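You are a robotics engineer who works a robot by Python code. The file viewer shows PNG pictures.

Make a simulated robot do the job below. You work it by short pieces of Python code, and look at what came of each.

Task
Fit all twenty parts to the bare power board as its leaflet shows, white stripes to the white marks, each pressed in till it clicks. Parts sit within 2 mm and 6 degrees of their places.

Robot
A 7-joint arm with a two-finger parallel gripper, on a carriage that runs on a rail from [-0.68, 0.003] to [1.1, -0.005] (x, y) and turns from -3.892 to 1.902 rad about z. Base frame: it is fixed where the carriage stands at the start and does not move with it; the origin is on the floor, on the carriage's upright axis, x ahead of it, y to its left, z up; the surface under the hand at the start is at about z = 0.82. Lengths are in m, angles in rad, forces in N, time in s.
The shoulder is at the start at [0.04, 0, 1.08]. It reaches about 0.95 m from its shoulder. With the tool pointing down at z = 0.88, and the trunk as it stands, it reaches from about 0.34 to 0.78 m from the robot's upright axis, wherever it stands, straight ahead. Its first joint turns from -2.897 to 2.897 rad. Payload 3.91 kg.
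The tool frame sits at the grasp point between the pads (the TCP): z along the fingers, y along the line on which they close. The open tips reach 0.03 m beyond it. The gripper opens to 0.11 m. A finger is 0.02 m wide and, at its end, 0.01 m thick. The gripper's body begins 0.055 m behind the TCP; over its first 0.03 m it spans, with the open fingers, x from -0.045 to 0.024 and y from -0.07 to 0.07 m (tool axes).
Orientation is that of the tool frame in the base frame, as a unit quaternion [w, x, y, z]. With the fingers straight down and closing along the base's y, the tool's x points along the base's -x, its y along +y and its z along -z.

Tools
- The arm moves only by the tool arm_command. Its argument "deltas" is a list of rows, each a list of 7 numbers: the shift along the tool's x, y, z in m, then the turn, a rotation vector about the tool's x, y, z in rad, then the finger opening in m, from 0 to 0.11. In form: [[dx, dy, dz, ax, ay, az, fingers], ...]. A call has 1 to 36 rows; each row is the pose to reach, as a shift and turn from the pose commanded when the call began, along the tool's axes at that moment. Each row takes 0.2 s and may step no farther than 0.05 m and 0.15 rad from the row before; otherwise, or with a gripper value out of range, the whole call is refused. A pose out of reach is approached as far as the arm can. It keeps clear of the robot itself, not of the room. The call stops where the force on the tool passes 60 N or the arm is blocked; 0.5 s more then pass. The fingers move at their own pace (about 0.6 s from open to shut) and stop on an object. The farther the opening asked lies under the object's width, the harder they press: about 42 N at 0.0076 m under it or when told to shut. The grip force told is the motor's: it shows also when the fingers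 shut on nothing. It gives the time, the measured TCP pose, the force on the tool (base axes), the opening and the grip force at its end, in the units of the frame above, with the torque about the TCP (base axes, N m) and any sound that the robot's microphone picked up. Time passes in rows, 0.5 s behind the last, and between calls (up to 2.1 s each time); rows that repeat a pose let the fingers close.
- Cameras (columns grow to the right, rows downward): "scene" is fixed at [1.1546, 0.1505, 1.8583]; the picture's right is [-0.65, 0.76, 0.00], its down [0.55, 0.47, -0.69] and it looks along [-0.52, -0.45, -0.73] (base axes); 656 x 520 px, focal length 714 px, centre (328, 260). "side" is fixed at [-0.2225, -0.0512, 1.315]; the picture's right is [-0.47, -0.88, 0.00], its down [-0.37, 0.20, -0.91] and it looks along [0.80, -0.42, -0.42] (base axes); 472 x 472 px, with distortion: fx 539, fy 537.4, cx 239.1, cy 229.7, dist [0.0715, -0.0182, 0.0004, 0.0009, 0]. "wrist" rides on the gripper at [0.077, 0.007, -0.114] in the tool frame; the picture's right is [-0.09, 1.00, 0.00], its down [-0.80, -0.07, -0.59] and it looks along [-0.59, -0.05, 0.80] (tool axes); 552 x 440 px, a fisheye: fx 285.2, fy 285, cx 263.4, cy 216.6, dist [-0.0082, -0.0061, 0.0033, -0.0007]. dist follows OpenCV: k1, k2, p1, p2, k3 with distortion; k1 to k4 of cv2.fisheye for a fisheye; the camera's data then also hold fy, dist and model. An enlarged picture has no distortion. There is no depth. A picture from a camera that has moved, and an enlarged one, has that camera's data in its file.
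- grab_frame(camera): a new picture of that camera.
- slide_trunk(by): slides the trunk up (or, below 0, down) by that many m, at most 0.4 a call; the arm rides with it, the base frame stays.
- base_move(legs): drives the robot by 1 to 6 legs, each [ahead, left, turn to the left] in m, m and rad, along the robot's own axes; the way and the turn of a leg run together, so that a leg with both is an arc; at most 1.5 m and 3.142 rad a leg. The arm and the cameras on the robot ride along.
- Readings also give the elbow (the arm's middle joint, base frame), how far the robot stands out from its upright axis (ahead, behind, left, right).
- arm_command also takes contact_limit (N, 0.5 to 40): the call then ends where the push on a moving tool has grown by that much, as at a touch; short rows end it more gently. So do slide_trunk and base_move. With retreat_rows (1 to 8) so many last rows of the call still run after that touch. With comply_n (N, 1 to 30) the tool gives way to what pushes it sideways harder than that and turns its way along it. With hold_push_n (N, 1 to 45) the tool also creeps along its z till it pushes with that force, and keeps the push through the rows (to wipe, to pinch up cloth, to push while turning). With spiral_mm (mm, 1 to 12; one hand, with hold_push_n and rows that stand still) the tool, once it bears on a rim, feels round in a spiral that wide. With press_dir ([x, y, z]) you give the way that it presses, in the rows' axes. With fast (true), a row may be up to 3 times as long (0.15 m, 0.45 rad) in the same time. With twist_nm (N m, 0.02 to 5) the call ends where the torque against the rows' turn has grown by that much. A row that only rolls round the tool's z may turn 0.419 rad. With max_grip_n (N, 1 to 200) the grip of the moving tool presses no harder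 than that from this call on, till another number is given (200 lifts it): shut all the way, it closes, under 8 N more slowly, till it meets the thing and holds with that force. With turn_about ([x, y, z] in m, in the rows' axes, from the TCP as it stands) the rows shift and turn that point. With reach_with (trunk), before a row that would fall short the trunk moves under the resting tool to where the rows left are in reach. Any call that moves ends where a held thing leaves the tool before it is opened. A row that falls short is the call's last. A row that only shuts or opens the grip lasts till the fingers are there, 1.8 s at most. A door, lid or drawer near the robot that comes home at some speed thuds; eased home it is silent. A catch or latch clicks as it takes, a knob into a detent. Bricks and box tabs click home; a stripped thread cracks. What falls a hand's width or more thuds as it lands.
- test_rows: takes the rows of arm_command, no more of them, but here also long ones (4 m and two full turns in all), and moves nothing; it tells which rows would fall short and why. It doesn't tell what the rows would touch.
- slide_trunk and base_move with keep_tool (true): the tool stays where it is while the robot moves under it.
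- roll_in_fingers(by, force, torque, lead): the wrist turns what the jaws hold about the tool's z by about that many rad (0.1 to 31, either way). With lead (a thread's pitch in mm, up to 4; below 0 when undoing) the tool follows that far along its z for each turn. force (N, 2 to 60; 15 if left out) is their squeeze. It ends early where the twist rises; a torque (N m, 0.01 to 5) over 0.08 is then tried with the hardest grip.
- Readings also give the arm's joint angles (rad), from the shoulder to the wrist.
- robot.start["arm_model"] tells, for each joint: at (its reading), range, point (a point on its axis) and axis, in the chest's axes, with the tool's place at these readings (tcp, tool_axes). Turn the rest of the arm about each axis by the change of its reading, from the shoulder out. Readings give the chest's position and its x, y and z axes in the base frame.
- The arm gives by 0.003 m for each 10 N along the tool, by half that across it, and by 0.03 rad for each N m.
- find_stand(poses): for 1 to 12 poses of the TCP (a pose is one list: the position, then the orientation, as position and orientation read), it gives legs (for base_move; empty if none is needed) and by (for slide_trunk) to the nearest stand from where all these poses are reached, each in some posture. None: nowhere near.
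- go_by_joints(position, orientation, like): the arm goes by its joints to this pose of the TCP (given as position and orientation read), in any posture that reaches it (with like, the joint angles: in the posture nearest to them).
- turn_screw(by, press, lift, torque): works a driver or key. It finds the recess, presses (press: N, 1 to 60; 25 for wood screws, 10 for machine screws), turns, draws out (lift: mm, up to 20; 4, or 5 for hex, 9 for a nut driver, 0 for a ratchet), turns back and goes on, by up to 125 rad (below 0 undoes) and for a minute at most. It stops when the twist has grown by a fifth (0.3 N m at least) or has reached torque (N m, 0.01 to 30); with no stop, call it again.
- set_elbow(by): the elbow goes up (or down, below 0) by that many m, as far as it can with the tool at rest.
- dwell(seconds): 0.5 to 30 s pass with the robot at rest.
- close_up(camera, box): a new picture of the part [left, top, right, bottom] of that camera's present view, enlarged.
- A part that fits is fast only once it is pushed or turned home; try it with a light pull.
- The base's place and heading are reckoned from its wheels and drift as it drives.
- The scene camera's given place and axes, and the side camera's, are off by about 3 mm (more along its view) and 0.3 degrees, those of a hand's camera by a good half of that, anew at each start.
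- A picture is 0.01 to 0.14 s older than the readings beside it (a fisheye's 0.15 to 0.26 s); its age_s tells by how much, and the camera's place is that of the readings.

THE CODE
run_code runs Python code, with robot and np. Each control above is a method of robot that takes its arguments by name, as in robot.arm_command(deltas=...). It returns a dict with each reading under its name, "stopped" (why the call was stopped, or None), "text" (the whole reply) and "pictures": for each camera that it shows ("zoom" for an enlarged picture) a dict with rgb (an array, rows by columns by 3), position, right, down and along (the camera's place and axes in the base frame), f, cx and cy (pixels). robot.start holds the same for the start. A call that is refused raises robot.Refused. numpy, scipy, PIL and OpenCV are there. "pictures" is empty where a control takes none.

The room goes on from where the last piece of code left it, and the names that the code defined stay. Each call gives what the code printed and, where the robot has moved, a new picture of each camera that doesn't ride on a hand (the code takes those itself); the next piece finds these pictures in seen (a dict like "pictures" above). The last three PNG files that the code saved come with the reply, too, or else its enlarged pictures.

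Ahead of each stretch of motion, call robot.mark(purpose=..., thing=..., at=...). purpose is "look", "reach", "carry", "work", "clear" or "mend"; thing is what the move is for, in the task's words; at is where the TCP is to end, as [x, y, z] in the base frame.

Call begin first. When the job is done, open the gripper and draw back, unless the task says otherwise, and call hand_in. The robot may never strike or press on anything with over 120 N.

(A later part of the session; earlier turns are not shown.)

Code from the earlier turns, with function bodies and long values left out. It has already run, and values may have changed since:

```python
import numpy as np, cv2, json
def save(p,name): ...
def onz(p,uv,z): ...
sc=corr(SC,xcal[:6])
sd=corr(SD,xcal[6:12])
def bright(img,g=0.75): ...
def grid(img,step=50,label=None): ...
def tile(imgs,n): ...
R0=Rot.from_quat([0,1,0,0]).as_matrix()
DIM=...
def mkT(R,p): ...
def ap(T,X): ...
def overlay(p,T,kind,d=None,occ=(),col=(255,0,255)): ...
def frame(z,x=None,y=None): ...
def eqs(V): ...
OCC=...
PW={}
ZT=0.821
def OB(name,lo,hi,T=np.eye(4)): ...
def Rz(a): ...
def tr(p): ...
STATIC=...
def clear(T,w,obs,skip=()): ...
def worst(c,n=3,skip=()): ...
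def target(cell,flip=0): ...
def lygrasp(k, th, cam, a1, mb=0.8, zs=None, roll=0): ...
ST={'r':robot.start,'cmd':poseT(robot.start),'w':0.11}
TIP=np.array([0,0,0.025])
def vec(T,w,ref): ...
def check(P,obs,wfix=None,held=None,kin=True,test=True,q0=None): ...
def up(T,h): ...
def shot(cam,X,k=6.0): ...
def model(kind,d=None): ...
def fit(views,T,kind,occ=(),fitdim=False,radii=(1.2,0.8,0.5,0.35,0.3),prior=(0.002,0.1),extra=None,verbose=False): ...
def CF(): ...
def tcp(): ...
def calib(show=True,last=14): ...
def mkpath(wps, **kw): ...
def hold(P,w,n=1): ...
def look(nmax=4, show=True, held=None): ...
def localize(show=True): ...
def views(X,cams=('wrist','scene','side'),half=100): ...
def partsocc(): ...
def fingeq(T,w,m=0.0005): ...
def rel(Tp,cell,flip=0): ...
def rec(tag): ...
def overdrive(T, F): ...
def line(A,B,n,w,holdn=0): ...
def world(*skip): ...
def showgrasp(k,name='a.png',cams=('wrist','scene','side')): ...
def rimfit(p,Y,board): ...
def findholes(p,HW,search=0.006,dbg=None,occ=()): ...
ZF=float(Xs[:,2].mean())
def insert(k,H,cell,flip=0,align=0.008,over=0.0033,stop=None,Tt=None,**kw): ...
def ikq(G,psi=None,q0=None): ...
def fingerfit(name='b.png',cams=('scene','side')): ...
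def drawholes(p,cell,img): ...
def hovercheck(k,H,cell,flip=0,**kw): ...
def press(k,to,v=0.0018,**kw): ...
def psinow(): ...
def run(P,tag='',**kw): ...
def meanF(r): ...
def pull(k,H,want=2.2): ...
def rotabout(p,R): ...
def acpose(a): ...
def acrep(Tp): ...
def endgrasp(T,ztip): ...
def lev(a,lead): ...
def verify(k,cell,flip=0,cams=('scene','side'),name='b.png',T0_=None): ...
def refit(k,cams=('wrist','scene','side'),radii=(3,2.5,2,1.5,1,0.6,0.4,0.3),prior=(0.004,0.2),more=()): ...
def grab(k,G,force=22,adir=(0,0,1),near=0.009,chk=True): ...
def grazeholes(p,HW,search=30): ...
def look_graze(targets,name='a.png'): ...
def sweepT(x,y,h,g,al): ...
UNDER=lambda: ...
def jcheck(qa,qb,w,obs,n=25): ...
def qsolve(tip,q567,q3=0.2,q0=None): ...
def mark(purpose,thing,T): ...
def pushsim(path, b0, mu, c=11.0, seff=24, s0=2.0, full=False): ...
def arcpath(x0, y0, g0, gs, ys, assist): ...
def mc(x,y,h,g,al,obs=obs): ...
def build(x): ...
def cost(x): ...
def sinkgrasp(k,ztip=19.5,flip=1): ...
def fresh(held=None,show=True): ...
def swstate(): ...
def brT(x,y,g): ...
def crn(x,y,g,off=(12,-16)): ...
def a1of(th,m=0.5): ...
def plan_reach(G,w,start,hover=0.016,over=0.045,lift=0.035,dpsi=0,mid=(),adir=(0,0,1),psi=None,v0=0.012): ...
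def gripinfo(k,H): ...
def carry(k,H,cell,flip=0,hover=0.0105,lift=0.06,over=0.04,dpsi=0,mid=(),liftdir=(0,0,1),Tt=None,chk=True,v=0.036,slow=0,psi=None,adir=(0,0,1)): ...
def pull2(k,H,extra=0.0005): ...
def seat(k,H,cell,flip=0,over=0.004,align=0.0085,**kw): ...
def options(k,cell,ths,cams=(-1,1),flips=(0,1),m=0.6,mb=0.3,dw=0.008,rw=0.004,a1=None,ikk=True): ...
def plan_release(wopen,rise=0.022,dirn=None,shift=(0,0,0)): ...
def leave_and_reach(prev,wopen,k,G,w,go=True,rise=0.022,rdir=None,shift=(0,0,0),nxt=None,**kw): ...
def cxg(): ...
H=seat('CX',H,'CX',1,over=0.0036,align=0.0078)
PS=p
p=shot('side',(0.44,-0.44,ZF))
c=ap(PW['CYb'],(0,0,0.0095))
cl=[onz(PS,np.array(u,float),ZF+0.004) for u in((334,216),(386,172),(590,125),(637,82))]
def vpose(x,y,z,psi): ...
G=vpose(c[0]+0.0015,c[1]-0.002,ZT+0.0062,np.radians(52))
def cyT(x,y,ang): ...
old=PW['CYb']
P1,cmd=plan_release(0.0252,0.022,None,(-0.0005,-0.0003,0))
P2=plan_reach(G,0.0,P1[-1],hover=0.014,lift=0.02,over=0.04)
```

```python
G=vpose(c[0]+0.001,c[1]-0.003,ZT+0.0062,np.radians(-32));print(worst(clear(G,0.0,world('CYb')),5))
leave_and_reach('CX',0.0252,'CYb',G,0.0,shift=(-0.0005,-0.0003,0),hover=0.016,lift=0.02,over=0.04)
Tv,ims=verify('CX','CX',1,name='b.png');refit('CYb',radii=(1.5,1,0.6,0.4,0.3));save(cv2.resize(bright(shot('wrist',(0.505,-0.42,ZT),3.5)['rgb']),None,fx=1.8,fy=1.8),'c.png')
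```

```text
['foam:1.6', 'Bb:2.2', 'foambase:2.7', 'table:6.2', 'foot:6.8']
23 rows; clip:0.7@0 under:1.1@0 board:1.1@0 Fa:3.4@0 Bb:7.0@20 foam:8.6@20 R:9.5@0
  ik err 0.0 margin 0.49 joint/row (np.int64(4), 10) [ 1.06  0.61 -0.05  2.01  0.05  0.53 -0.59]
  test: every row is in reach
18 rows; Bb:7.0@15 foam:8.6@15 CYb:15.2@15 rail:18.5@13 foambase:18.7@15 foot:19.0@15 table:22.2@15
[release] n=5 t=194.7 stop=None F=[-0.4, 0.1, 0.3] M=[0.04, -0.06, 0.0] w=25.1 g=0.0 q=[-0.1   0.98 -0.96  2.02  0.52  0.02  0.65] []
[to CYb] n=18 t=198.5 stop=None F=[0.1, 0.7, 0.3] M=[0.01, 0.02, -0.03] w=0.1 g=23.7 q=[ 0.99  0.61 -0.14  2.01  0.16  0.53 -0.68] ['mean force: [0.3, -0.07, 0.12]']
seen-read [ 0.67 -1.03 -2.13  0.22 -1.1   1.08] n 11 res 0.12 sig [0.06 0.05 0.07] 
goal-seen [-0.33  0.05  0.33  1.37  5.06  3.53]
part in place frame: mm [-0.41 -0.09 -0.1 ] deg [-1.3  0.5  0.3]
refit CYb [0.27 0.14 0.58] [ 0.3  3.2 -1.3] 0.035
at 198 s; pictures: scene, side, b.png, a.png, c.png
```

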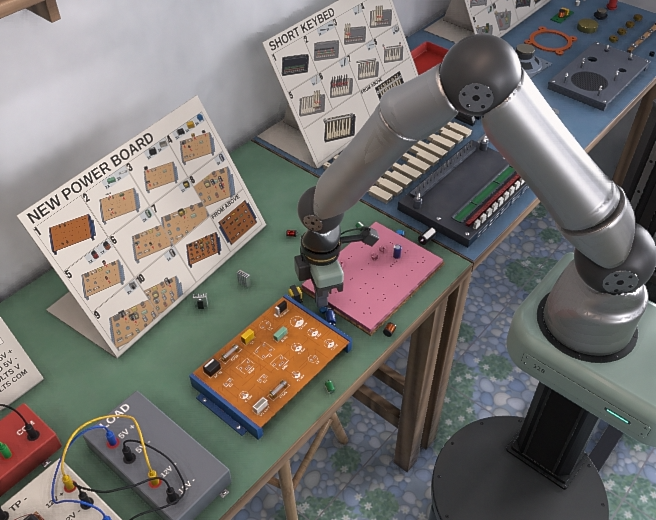

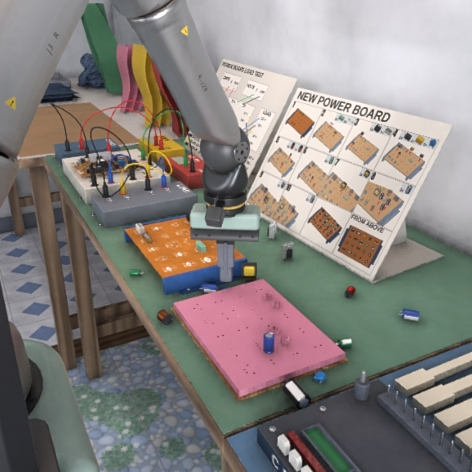

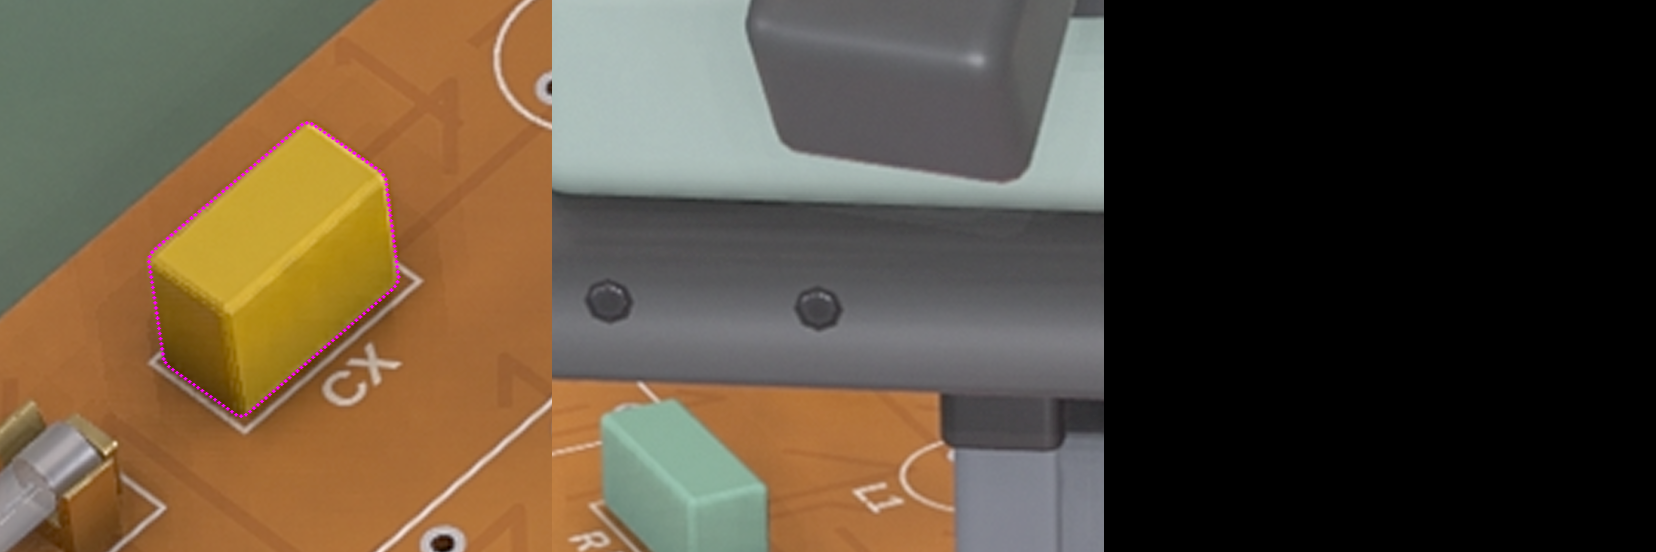

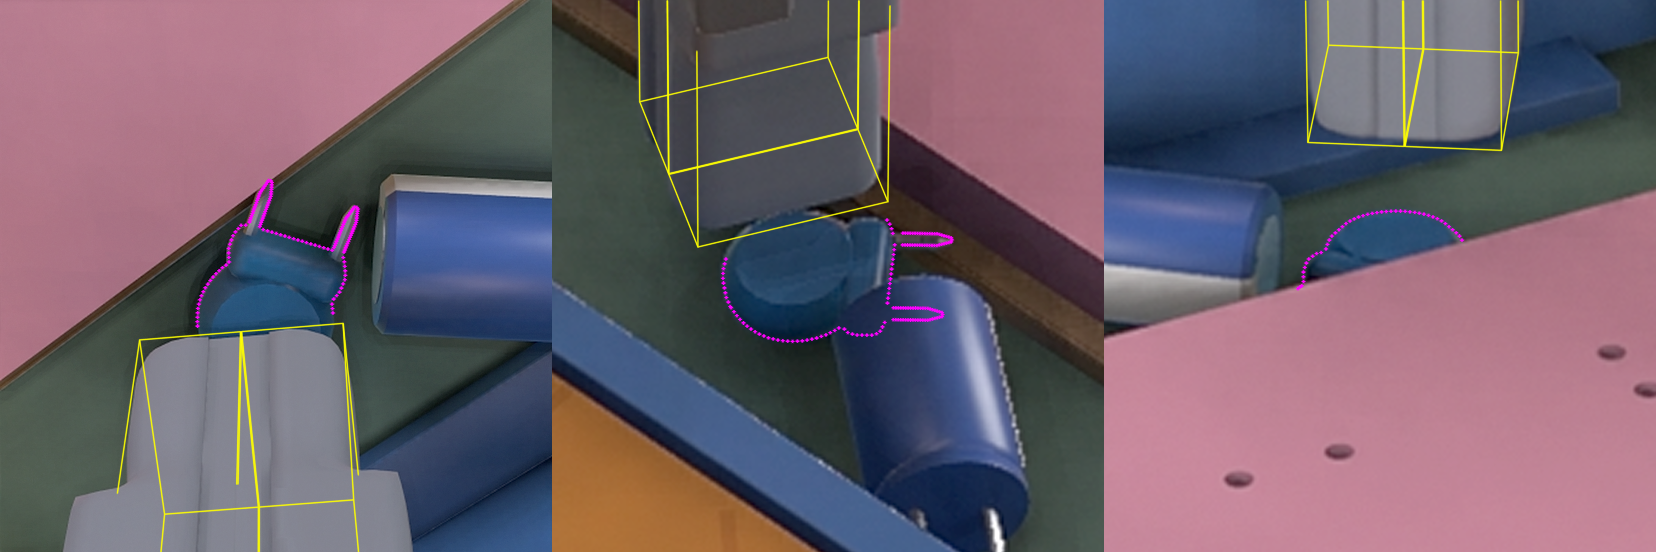

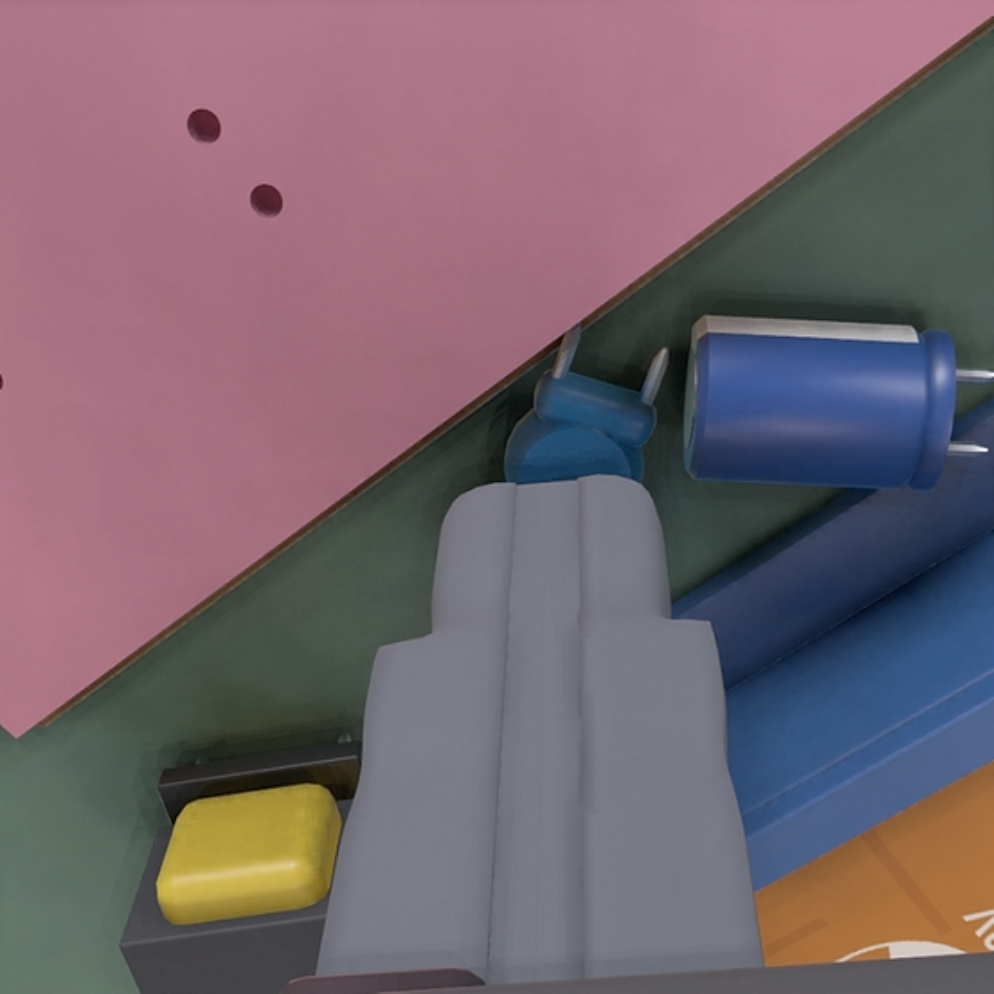

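```python
p=shot('wrist',(0.505,-0.42,ZT),3.5)
for u in((672,617),(860,492)): print('foot edge',onz(p,np.array(u)/1.8,ZT)*1000)
for u in((50,725),(990,20)): print('base edge',onz(p,np.array(u)/1.8,ZT+0.0036)*1000)
c=ap(PW['CYb'],(0,0,0.0095));print(c,PW['CYb'][:3,2],ap(PW['CYb'],[[0,s*0.0031,z] for s in(-1,1) for z in(0.004,0.015)])[:,2])
G=vpose(c[0]+0.001,c[1]-0.0028,ZT+0.0062,np.radians(-32));mark('reach','blue disc capacitor',G)
P=hold(mkpath([dict(T=up(G,0.004),v=0.005,r=0.001),dict(T=up(G,-0.001),v=0.0012)],v0=0.003,vend=0.001),0.0,2)
r=run(P,'touch CYb',contact_limit=3);look();print((ap(tcp(),(0,0,0.03))-[0,0,ZT])*1000)
```

```text
foot edge [ 525.1795 -411.2184  821.    ]
foot edge [ 524.8503 -385.5643  821.    ]
base edge [ 490.4102 -477.8861  824.6   ]
base edge [ 490.0951 -351.5501  824.6   ]
[ 0.5016 -0.4079  0.8246] [ 0.5566 -0.8242 -0.1043] [0.8221 0.8209 0.8282 0.8271]
[touch CYb] n=9 t=200.5 stop=stopped in row 8: the force on the tool changed by as much as was asked; the commanded pose now lies on the row's line, as far along as the tool got F=[0.0, -0.2, 0.2] M=[0.0, 0.04, 0.02] w=0.1 g=23.3 q=[ 0.99  0.64 -0.13  2.01  0.16  0.5  -0.69] ["stopped in row 8: the force on the tool changed by as much as was asked; the commanded pose now lies on the row's line, as far along as the tool got"]
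seen-read [-0.29 -0.47 -1.32  0.72  0.11 -0.71] n 10 res 0.13 sig [0.05 0.06 0.15] 
goal-seen [-0.24 -0.14 -1.6  -3.44  0.86 -2.12]
[ 502.9057 -410.4639    6.7992]
at 201 s; pictures: scene, side, 981_zoom.png, 982_zoom.png, 983_zoom.png
```

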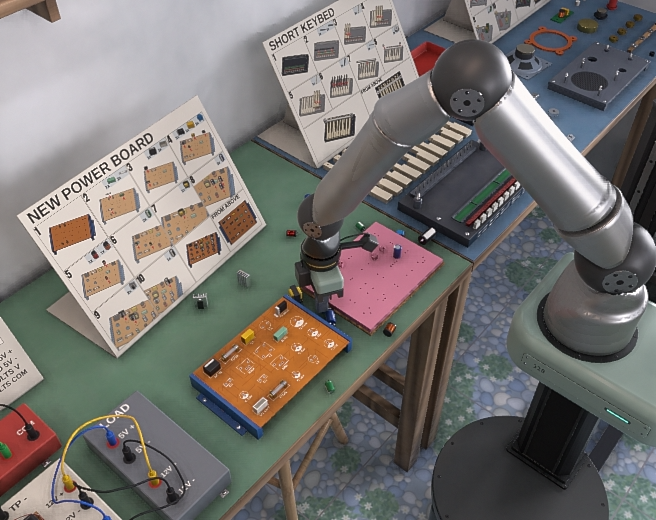

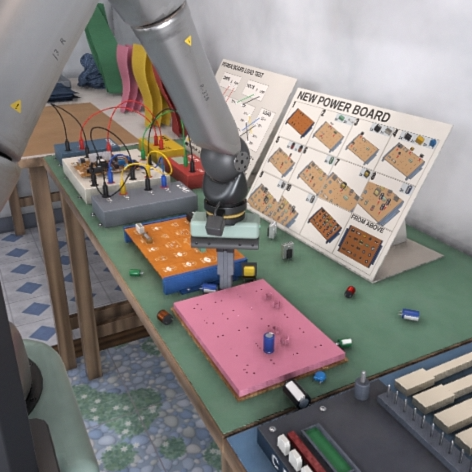

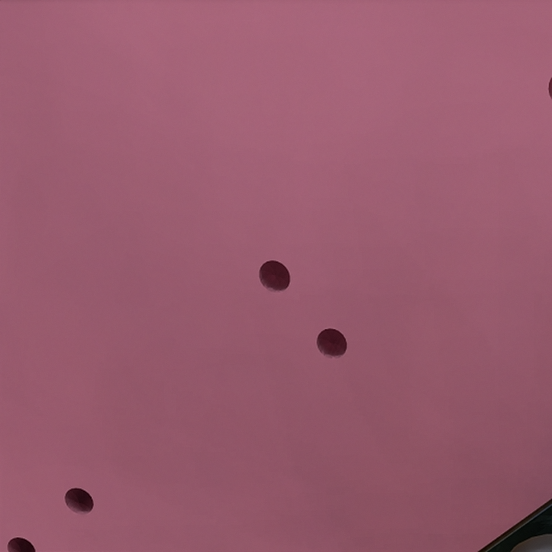

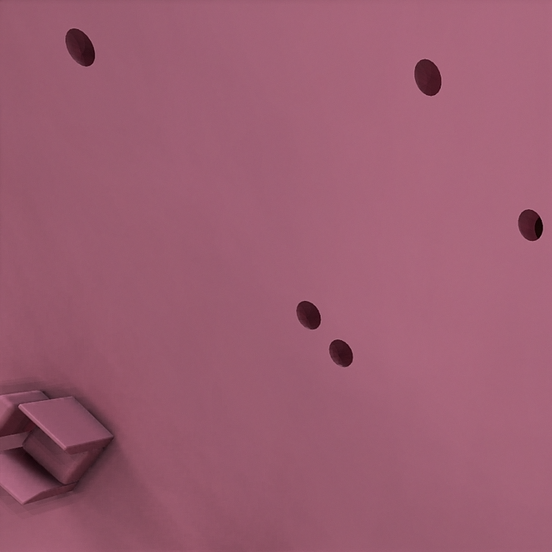

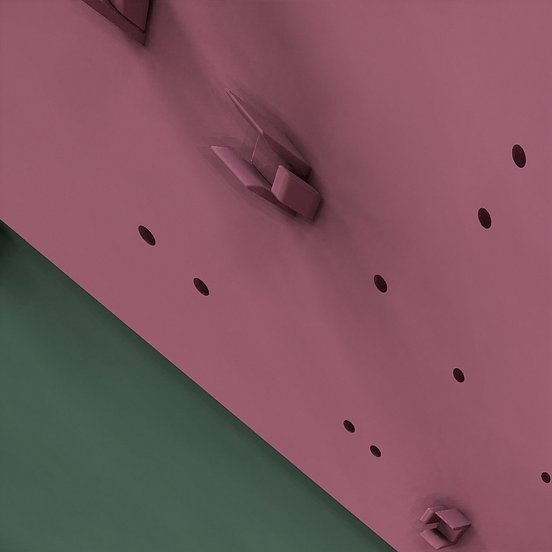

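```python
T=tcp();c0=c.copy()
def dragT(T,c0,x,y,ang,z):
    M=tr((x/1000,y/1000,0))@mkT(Rz(np.radians(ang)),(0,0,0))@tr((-c0[0],-c0[1],0));G=M@T;G[2,3]+=ZT+z/1000-ap(G,(0,0,0.03))[2];return G,M
Tdr=T.copy();W=[(c0[0]*1000,c0[1]*1000,0,5.7),(504,-412,-3,5.1),(506.5,-421,-35,4.9)]
wps=[dict(T=dragT(T,c0,*w_)[0],r=0.002) for w_ in W];wps[0]['v']=0.001
P=hold(mkpath(wps,v=0.003,om=0.12,v0=0.001,vend=0.002),0.0,2);check(P,world('CYb'),test=False)
mark('work','blue disc capacitor',wps[-1]['T']);r=run(P,'drag CYb');look()
Tc0=PW['CYb'].copy();ang0=np.degrees(np.arctan2(Tc0[1,2],Tc0[0,2]));PW['CYb']=cyT(506.5,-421,ang0-35);refit('CYb',radii=(2,1.5,1,0.6,0.4,0.3))
```

```text
9 rows; foambase:1.5@4 Bb:2.1@0 foam:2.3@0 foot:2.8@5 table:4.9@6 rail:10.8@6 T1:15.5@6
  ik err 0.0 margin 0.56 joint/row (np.int64(4), 0) [ 0.92  0.68 -0.23  1.96  0.29  0.53 -0.19]
[drag CYb] n=9 t=202.4 stop=None F=[-0.2, 1.4, 2.4] M=[0.04, 0.02, -0.04] w=0.1 g=24.5 q=[ 0.88  0.68 -0.27  1.96  0.35  0.55 -0.24] ['mean force: [0.2, 1.0, 2.26]']
seen-read [ 0.83 -1.48 -1.82  0.19 -0.88  1.78] n 28 res 0.06 sig [0.02 0.04 0.04] 
goal-seen [-0.01 -0.25 -0.83 -1.03  1.89  0.59]
refit CYb [-1.02  0.64  0.16] [ 0.2  4.8 -1.4] 0.016
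at 202 s; pictures: scene, side, a.png
```

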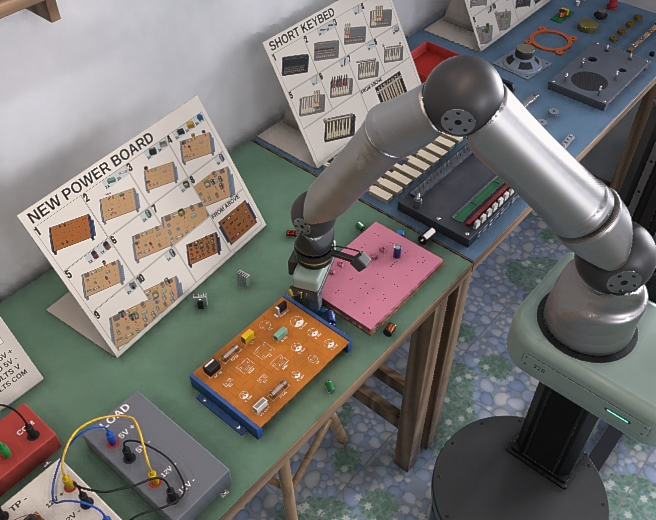

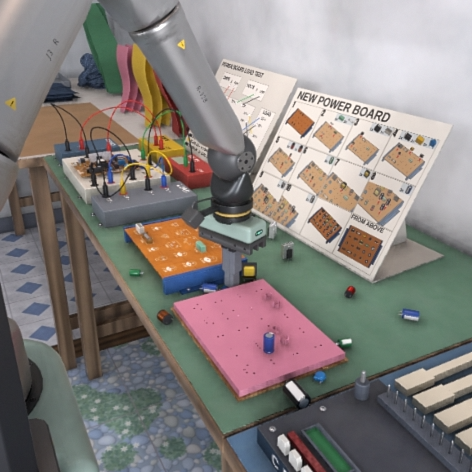

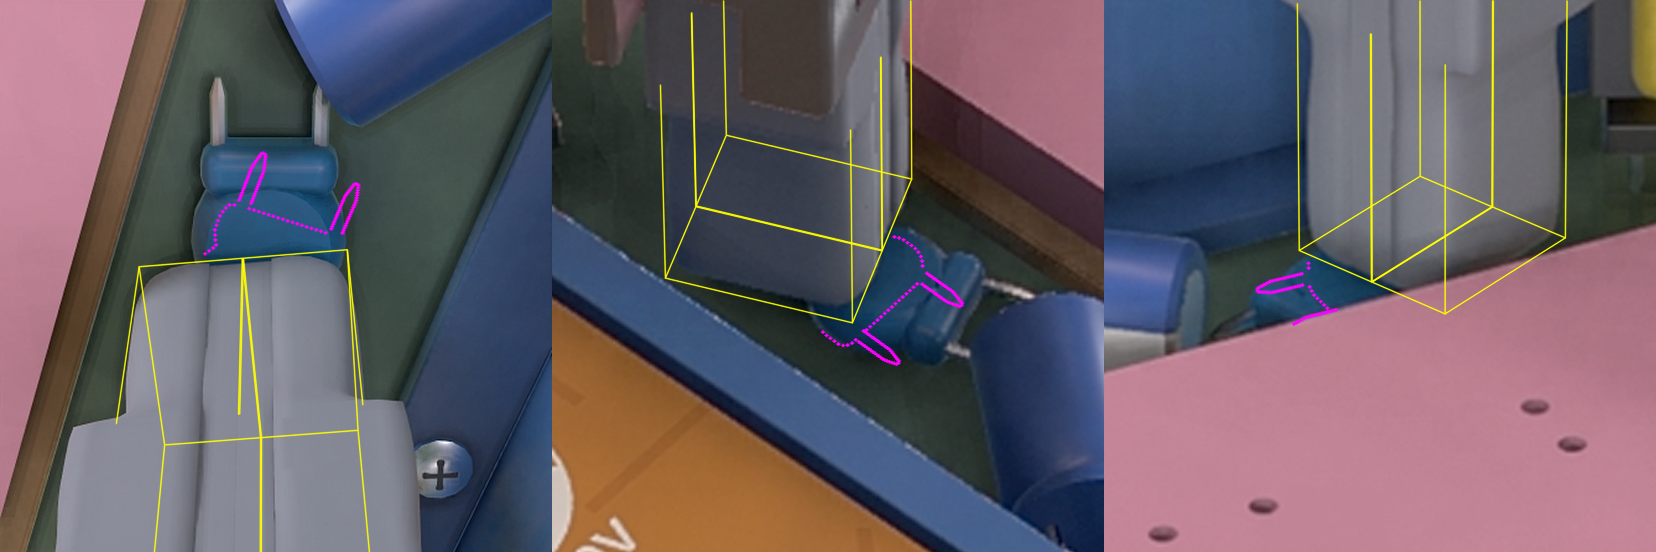

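```python
X=np.array([0.503,-0.408,ZT+0.003]);p=shot('wrist',ap(PW['CYb'],(0,0,0.006)))
vs=views(X)
ray_=lambda u,z:onz(vs[0],np.array(u,float),z)
best=None
for x,y,a in((503,-412,-70),(502,-411,-72),(504,-413,-70)):
    Tp,d,e=fit(vs,cyT(x,y,a),'CY',fingeq(tcp(),0.001,0.0008)+OCC+[eqs(ap(PW['Bb'],model('B')[0][0]))],radii=(2.5,2,1.5,1,0.6,0.4,0.3),prior=(0.004,0.2));print((ap(Tp,(0,0,0.0095))*1000).round(1),np.degrees(np.arctan2(Tp[1,2],Tp[0,2])).round(1),Tp[2,:3].round(2),e)
PW['CYb']=Tp;save(tile([overlay(v,Tp,'CY') for v in vs],3),'a.png');print((ap(tcp(),(0,0,0.03))-[0,0,ZT])*1000)
```

```text
[ 504.3 -412.7  823.9] -71.9 [-0.    1.    0.02] 0.05209619485816266
[ 504.3 -412.7  823.8] -71.9 [-0.01  1.    0.02] 0.052507750128447564
[ 504.3 -412.8  823.8] -71.9 [-0.01  1.    0.02] 0.051886852742037255
[ 506.1339 -423.5339    5.7321]
at 202 s; pictures: a.png
```

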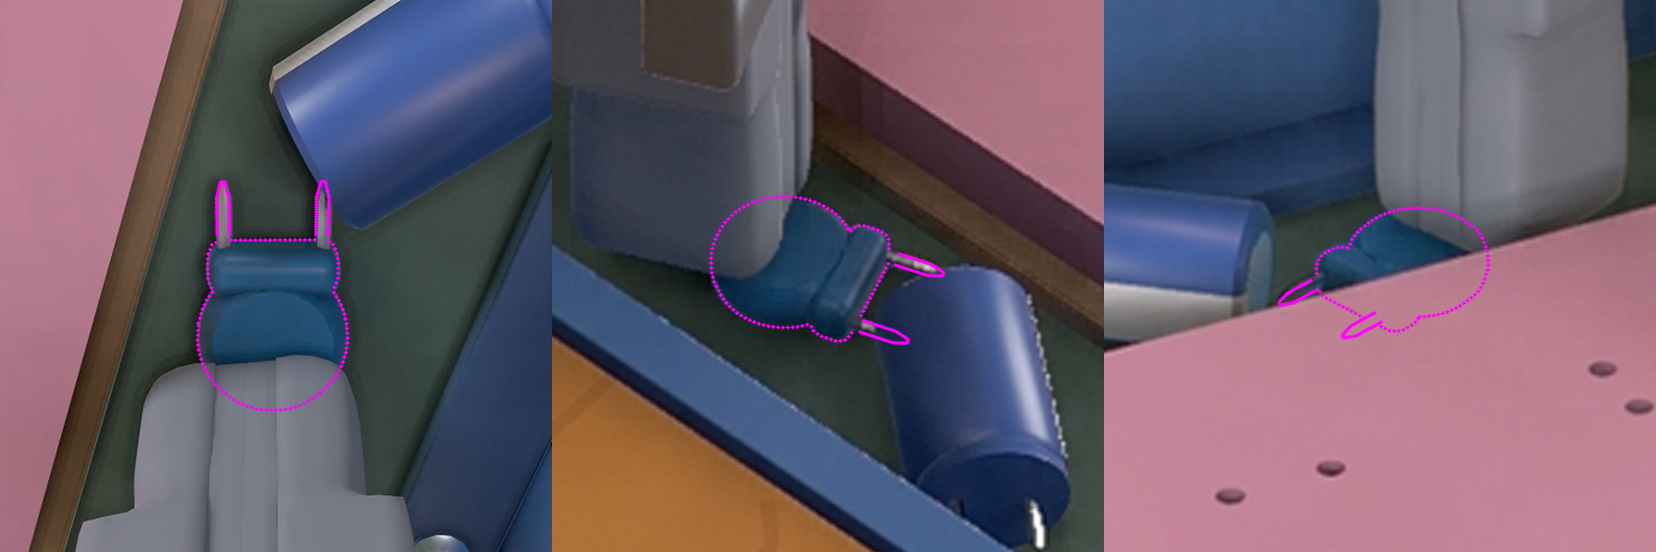

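```python
DIM['CY'][1]=2.9
def cyT(x,y,ang):
    a=np.radians(ang);z=np.array([np.cos(a),np.sin(a),0]);return mkT(frame(z,x=(-z[1],z[0],0)),np.array([x/1000,y/1000,ZT+0.0029])-z*0.0095)
PW['CYb']=cyT(504.3,-412.7,-71.9);old=PW['CYb']
for x,y,a in((504.3,-412.7,-72),(506,-421,-80),(507,-423.5,-105),(507,-423.5,-130),(507,-423.5,-155),(507.5,-423.5,-180)):
    PW['CYb']=cyT(x,y,a);G=lygrasp('CYb',40,-1,9.5,5.0);print(a,worst(clear(G,0.004,world('CYb')),5,skip=('table',)),ikq(G,-1.2-(-72-a)/57)[0])
PW['CYb']=old;G=lygrasp('CYb',40,-1,9.5,5.2);T=tcp()
P=hold(mkpath([dict(T=up(T,0.008),r=0.005,v=0.006),dict(T=up(G,0.012),w=0.004,r=0.006),dict(T=up(G,0.005),v=0.005,r=0.001),dict(T=up(G,0.003),v=0.0015)],v0=0.003,vend=0.001),0.004,2);check(P,world())
```

```text
-72 ['foam:1.8', 'foambase:1.9', 'Bb:2.9', 'foot:6.6', 'rail:6.7'] e0.0 m0.59 j6 [1.14 0.99 0.02 1.43 0.06 1.42 0.09]
-80 ['foambase:2.9', 'foot:4.5', 'foam:4.5', 'T1:5.7', 'rail:7.6'] e0.0 m0.58 j6 [1.19 1.   0.04 1.4  0.12 1.42 0.17]
-105 ['T1:0.3', 'foot:3.7', 'foambase:4.0', 'foam:5.7', 'Bb:11.2'] e0.0 m0.70 j6 [1.31 0.96 0.07 1.5  0.31 1.3  0.4 ]
-130 ['T1:3.0', 'foam:5.0', 'foot:5.4', 'foambase:6.3', 'Bb:8.0'] e0.0 m0.89 j4 [1.42 0.89 0.1  1.68 0.52 1.1  0.56]
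-155 ['foam:6.5', 'foot:7.8', 'rail:9.0', 'foambase:9.6', 'T1:10.2'] e0.0 m0.68 j4 [1.52 0.8  0.15 1.89 0.78 0.84 0.65]
-180 ['foam:10.4', 'foot:10.7', 'T1:11.7', 'Bb:12.2', 'rail:12.6'] e0.0 m0.47 j4 [1.72 0.76 0.37 2.1  1.11 0.5  0.64]
13 rows; CYb:2.4@10 foam:2.9@10 foambase:4.8@10 Bb:5.3@10 rail:7.5@10 foot:7.6@10 table:8.2@10
  ik err 0.0 margin 0.56 joint/row (np.int64(6), 8) [ 1.04  0.99 -0.14  1.43  0.17  1.43 -0.  ]
  test: every row is in reach
at 202 s; pictures: scene, side
```

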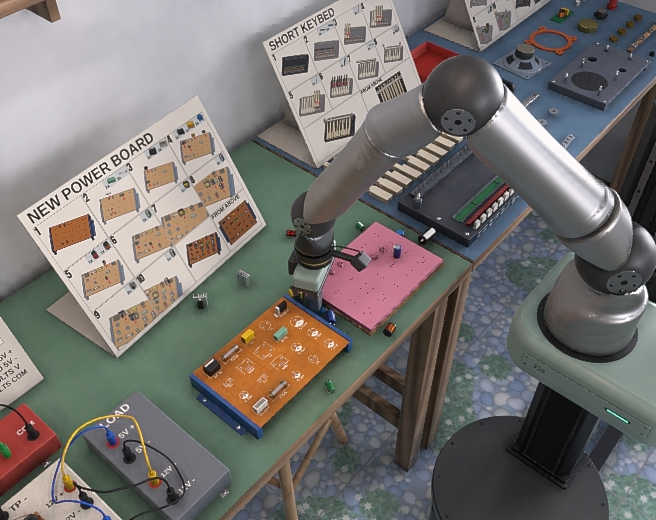

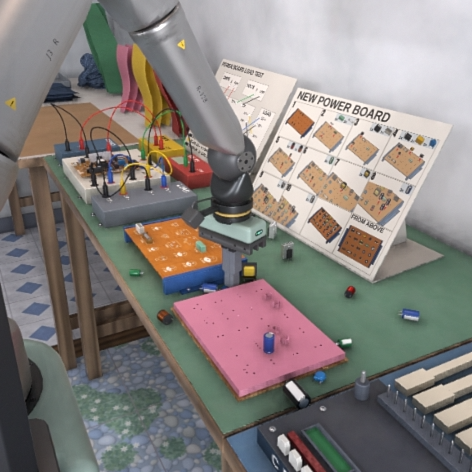

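```python
LAM=35
def padT(x,y,a,z,lam=None):
    PW['tmp']=cyT(x,y,a);G=lygrasp('tmp',lam or LAM,-1,9.5,z);del PW['tmp'];return G
G=padT(504.3,-412.7,-71.9,5.2)
P=hold(mkpath([dict(T=up(T,0.008),r=0.005,v=0.006),dict(T=up(G,0.012),w=0.004,r=0.006),dict(T=up(G,0.005),v=0.005,r=0.001),dict(T=up(G,0.003),v=0.0015)],v0=0.003,vend=0.001),0.004,2);check(P,world(),test=False)
mark('mend','blue disc capacitor',G);r=run(P,'lean');look()
def lowc(): 
    X=ap(tcp(),(-0.01,0,0.03));print('low corner',((X-[0,0,ZT])*1000).round(1),'roll',np.degrees(tcp()[2,1]).round(2));return X
lowc();refit('CYb',radii=(1,0.6,0.4,0.3),more=[eqs(ap(PW['Bb'],model('B')[0][0]))])
```

```text
13 rows; CYb:2.4@10 foam:2.4@10 Bb:3.9@10 foambase:4.8@10 foot:7.6@10 table:8.2@10 rail:8.6@10
  ik err 0.0 margin 0.60 joint/row (np.int64(4), 0) [ 1.03  0.93 -0.15  1.51  0.18  1.32 -0.01]
[lean] n=13 t=205.1 stop=None F=[-0.2, 0.0, 0.0] M=[-0.02, -0.01, 0.01] w=4.3 g=0.0 q=[ 0.93  0.95 -0.29  1.51  0.28  1.34 -0.09] ['mean force: [-0.08, 0.02, -0.05]']
seen-read [ 0.32  0.1  -0.99  0.32 -1.06 -0.39] n 39 res 0.06 sig [0.03 0.06 0.03] 
goal-seen [-0.57  1.17  0.75  3.06  2.59 -2.94]
low corner [ 504.9 -414.     7.4] roll 0.09
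refit CYb [-0.26 -0.09 -0.22] [-0.4 -3.2 -0.2] 0.044
at 205 s; pictures: scene, side, a.png
```

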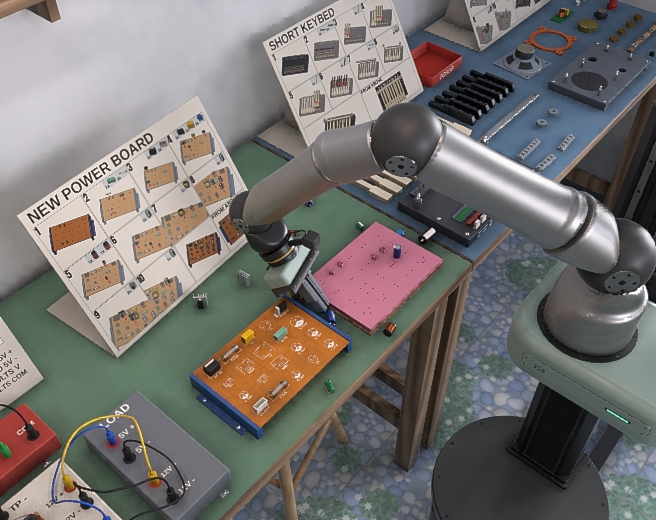

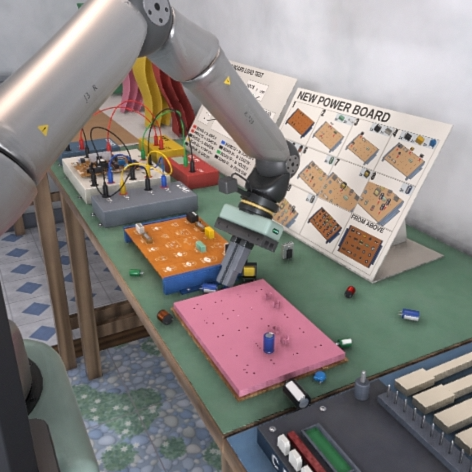

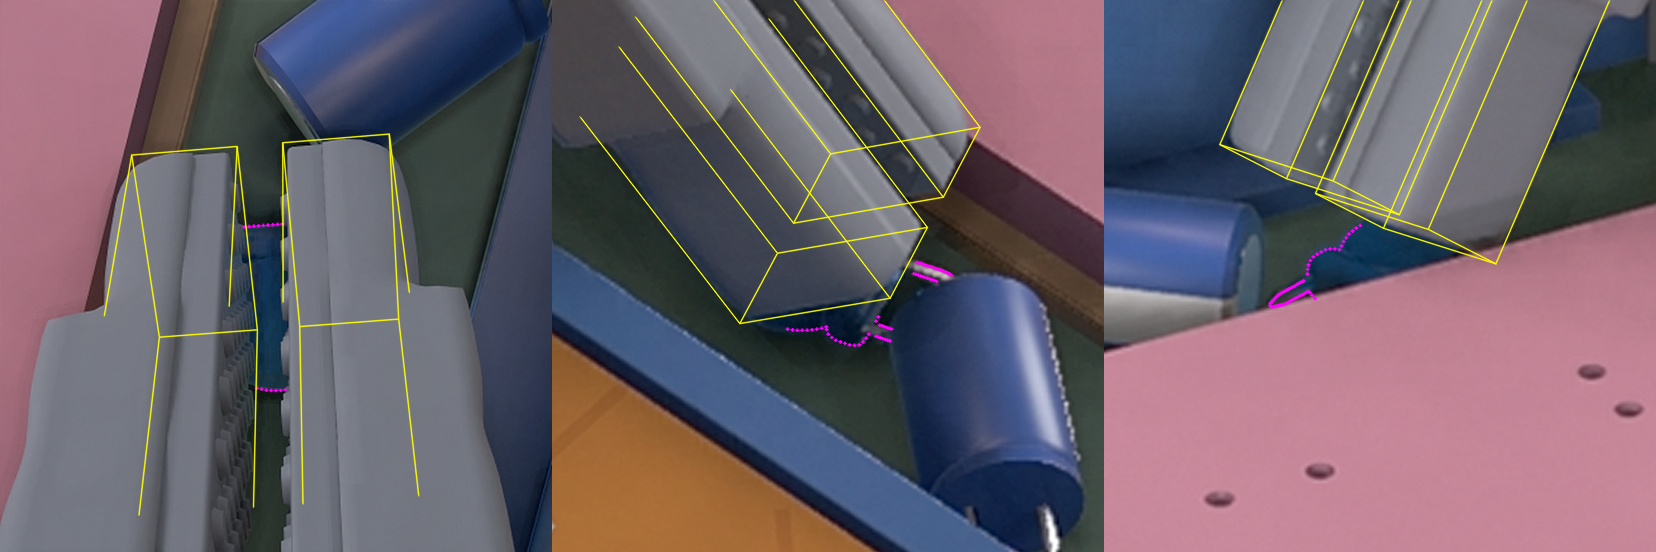

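```python
ZP=3.9
W=[(504.3,-413,-72,5.3),(504.3,-413,-72,ZP),(506,-419.5,-76,ZP),(506.5,-421,-93,ZP),(507,-421.5,-110,ZP)]
wps=[dict(T=padT(*w_),r=0.002) for w_ in W];wps[0].update(v=0.0015,r=0.0003);wps[1].update(v=0.001,r=0.0003)
P=hold(mkpath(wps,v=0.003,om=0.09,v0=0.001,vend=0.0015),0.004,2);check(P,world('CYb'),test=False)
mark('work','blue disc capacitor',wps[-1]['T']);r=run(P,'drag CYb');look();lowc()
PW['CYb']=cyT(507,-421.5,-110);showgrasp('CYb')
```

```text
15 rows; Bb:0.7@2 foam:0.8@2 foambase:1.3@2 foot:3.4@12 T1:3.6@12 table:3.9@12 rail:7.2@4
  ik err 0.0 margin 0.67 joint/row (np.int64(6), 4) [ 1.17  0.9  -0.13  1.6   0.48  1.21  0.33]
[drag CYb] n=15 t=208.2 stop=None F=[-1.1, 2.1, 6.2] M=[0.18, 0.04, 0.05] w=4.3 g=0.1 q=[ 1.04  0.92 -0.32  1.61  0.61  1.28  0.24] ['mean force: [-0.6, 2.27, 5.97]']
seen-read [ 0.24 -1.14 -2.53  0.27 -5.37  4.65] n 29 res 0.18 sig [0.05 0.04 0.06] 
goal-seen [ 1.16 -0.71 -1.78 -4.52 -0.57 -0.67]
low corner [ 505.8 -420.7    5.7] roll -0.12
at 208 s; pictures: scene, side, a.png
```

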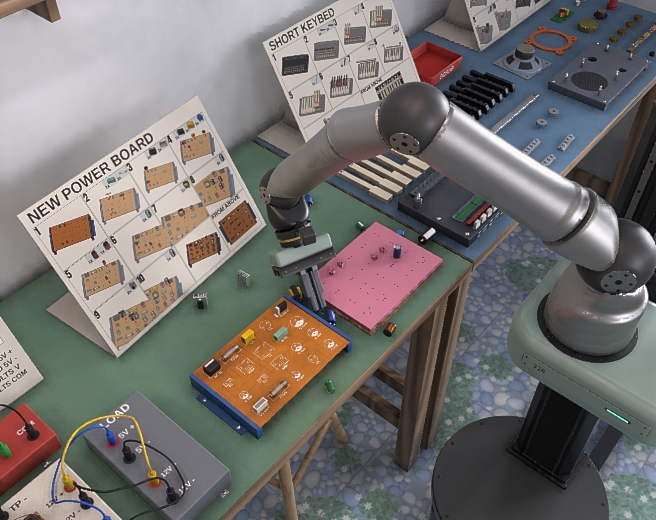

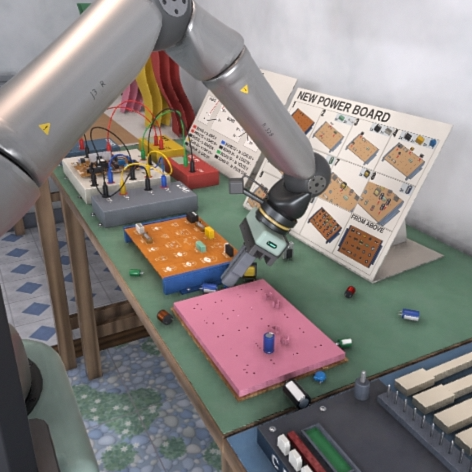

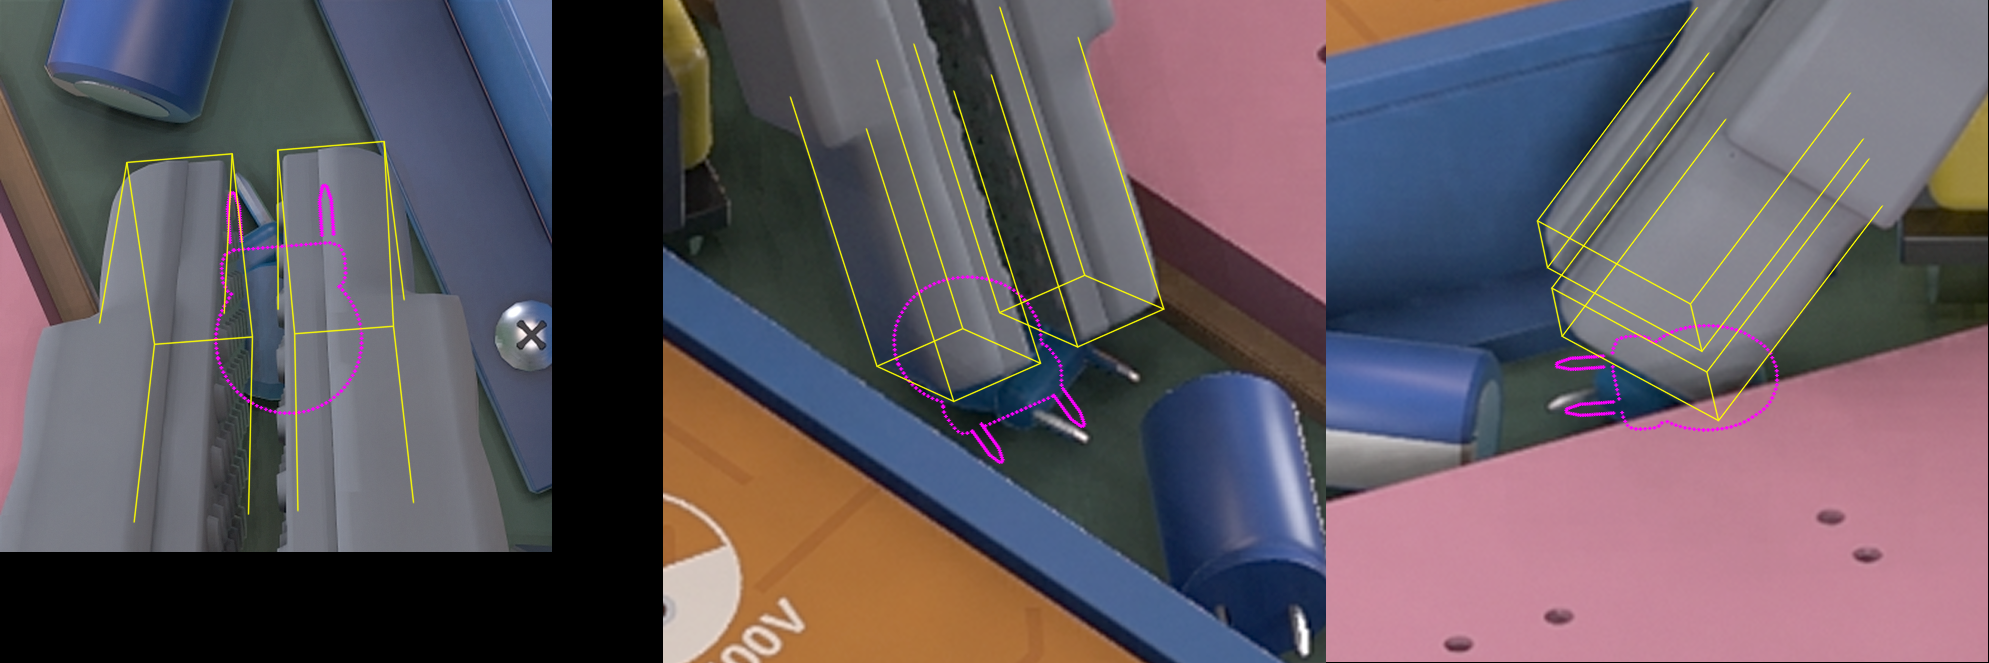

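```python
def cyfit(k,inits,show=True):
    X=ap(cyT(*inits[0]),(0,0,0.006));vs=views(X);oc=fingeq(tcp(),ST['r']['gripper_width'],0.0008)+OCC+[eqs(ap(PW['Bb'],model('B')[0][0]))];out=[]
    for ini in inits:
        Tp,d,e=fit(vs,cyT(*ini),'CY',oc,radii=(2,1.5,1,0.6,0.4,0.3),prior=(0.003,0.15));s=np.r_[ap(Tp,(0,0,0.0095))[:2]*1000,np.degrees(np.arctan2(Tp[1,2],Tp[0,2]))];print(s.round(1),(Tp[2,3]-ZT).round(4),Tp[2,:3].round(2),round(e,3));out.append((e,s))
    s=min(out,key=lambda t:t[0])[1];PW[k]=cyT(*s)
    save(tile([overlay(v,PW[k],'CY',None,oc) for v in vs],3),'a.png');return s
s=cyfit('CYb',[(505,-420,-83),(505.5,-420,-80)])
```

```text
[ 506.1 -419.7  -83.2] 0.0031 [-0.01  1.   -0.04] 0.055
[ 506.1 -419.7  -83.2] 0.0031 [-0.01  1.   -0.04] 0.052
at 208 s; pictures: a.png
```

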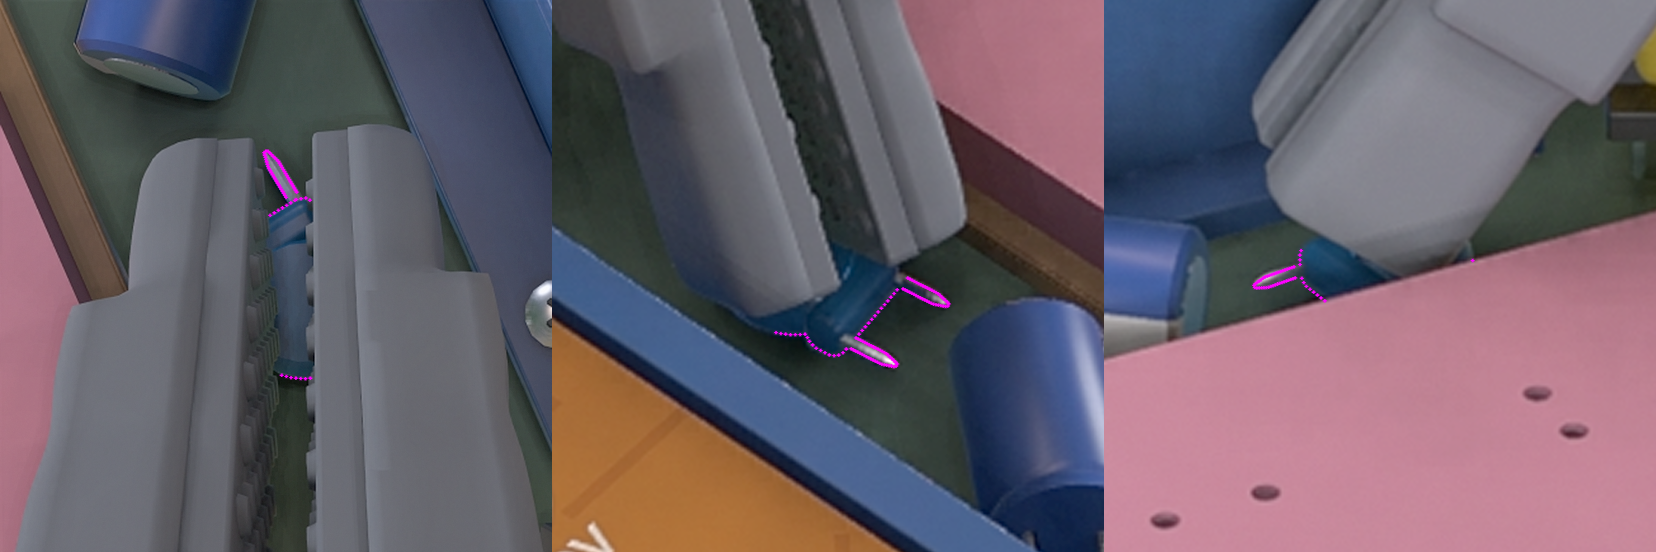

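```python
ZP=4.3;gap=0.0088
a=vec(padT(506.1,-419.7,-110,7.2),0.004,psinow());b=a.copy();b[6]=gap
W=[(506.1,-419.7,-110,5.6),(506.1,-419.7,-110,ZP),(504,-417,-128,ZP),(503,-420.5,-146,ZP),(506,-423,-164,ZP)]
wps=[dict(T=padT(*w_),r=0.002,w=gap) for w_ in W];wps[0].update(v=0.0016,r=0.0003);wps[1].update(v=0.0012,r=0.0003)
P=hold(np.vstack([a,b,b,mkpath(wps,start=b,v=0.003,om=0.09,v0=0.001,vend=0.0015)]),gap,2);check(P,world('CYb'),test=False)
mark('work','blue disc capacitor',wps[-1]['T']);r=run(P,'turn CYb',base=ST['goal']);look();lowc()
s=cyfit('CYb',[(506,-423,-137),(506,-423,-122),(506,-423,-107)])
```

```text
20 rows; Bb:0.7@10 foam:1.1@9 foambase:1.1@6 foot:2.4@4 T1:4.1@4 table:4.3@17 rail:8.9@7
  ik err 0.0 margin 0.59 joint/row (np.int64(4), 17) [ 1.29  0.74 -0.1   1.98  1.04  0.81  0.6 ]
[turn CYb] n=20 t=212.3 stop=None F=[-1.4, 2.2, 6.1] M=[0.09, -0.03, 0.05] w=8.1 g=0.0 q=[ 1.11  0.76 -0.33  1.99  1.17  0.93  0.52] ['mean force: [-0.52, 1.33, 5.37]']
seen-read [ 0.17 -1.6  -1.62 -3.02  0.37  6.04] n 9 res 0.31 sig [0.09 0.1  0.19] 
goal-seen [ 1.38 -1.95 -1.26 -1.41 -4.72 -3.8 ]
low corner [ 504.5 -421.     5.5] roll -0.15
[ 505.  -422.2 -142.4] 0.0031 [-0.05  0.99 -0.12] 0.041
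[ 505.8 -421.2 -137.6] 0.0027 [-0.05  1.    0.01] 0.053
[ 505.7 -421.1 -100.9] 0.0034 [ 0.03  1.   -0.02] 0.054
at 212 s; pictures: scene, side, a.png
```

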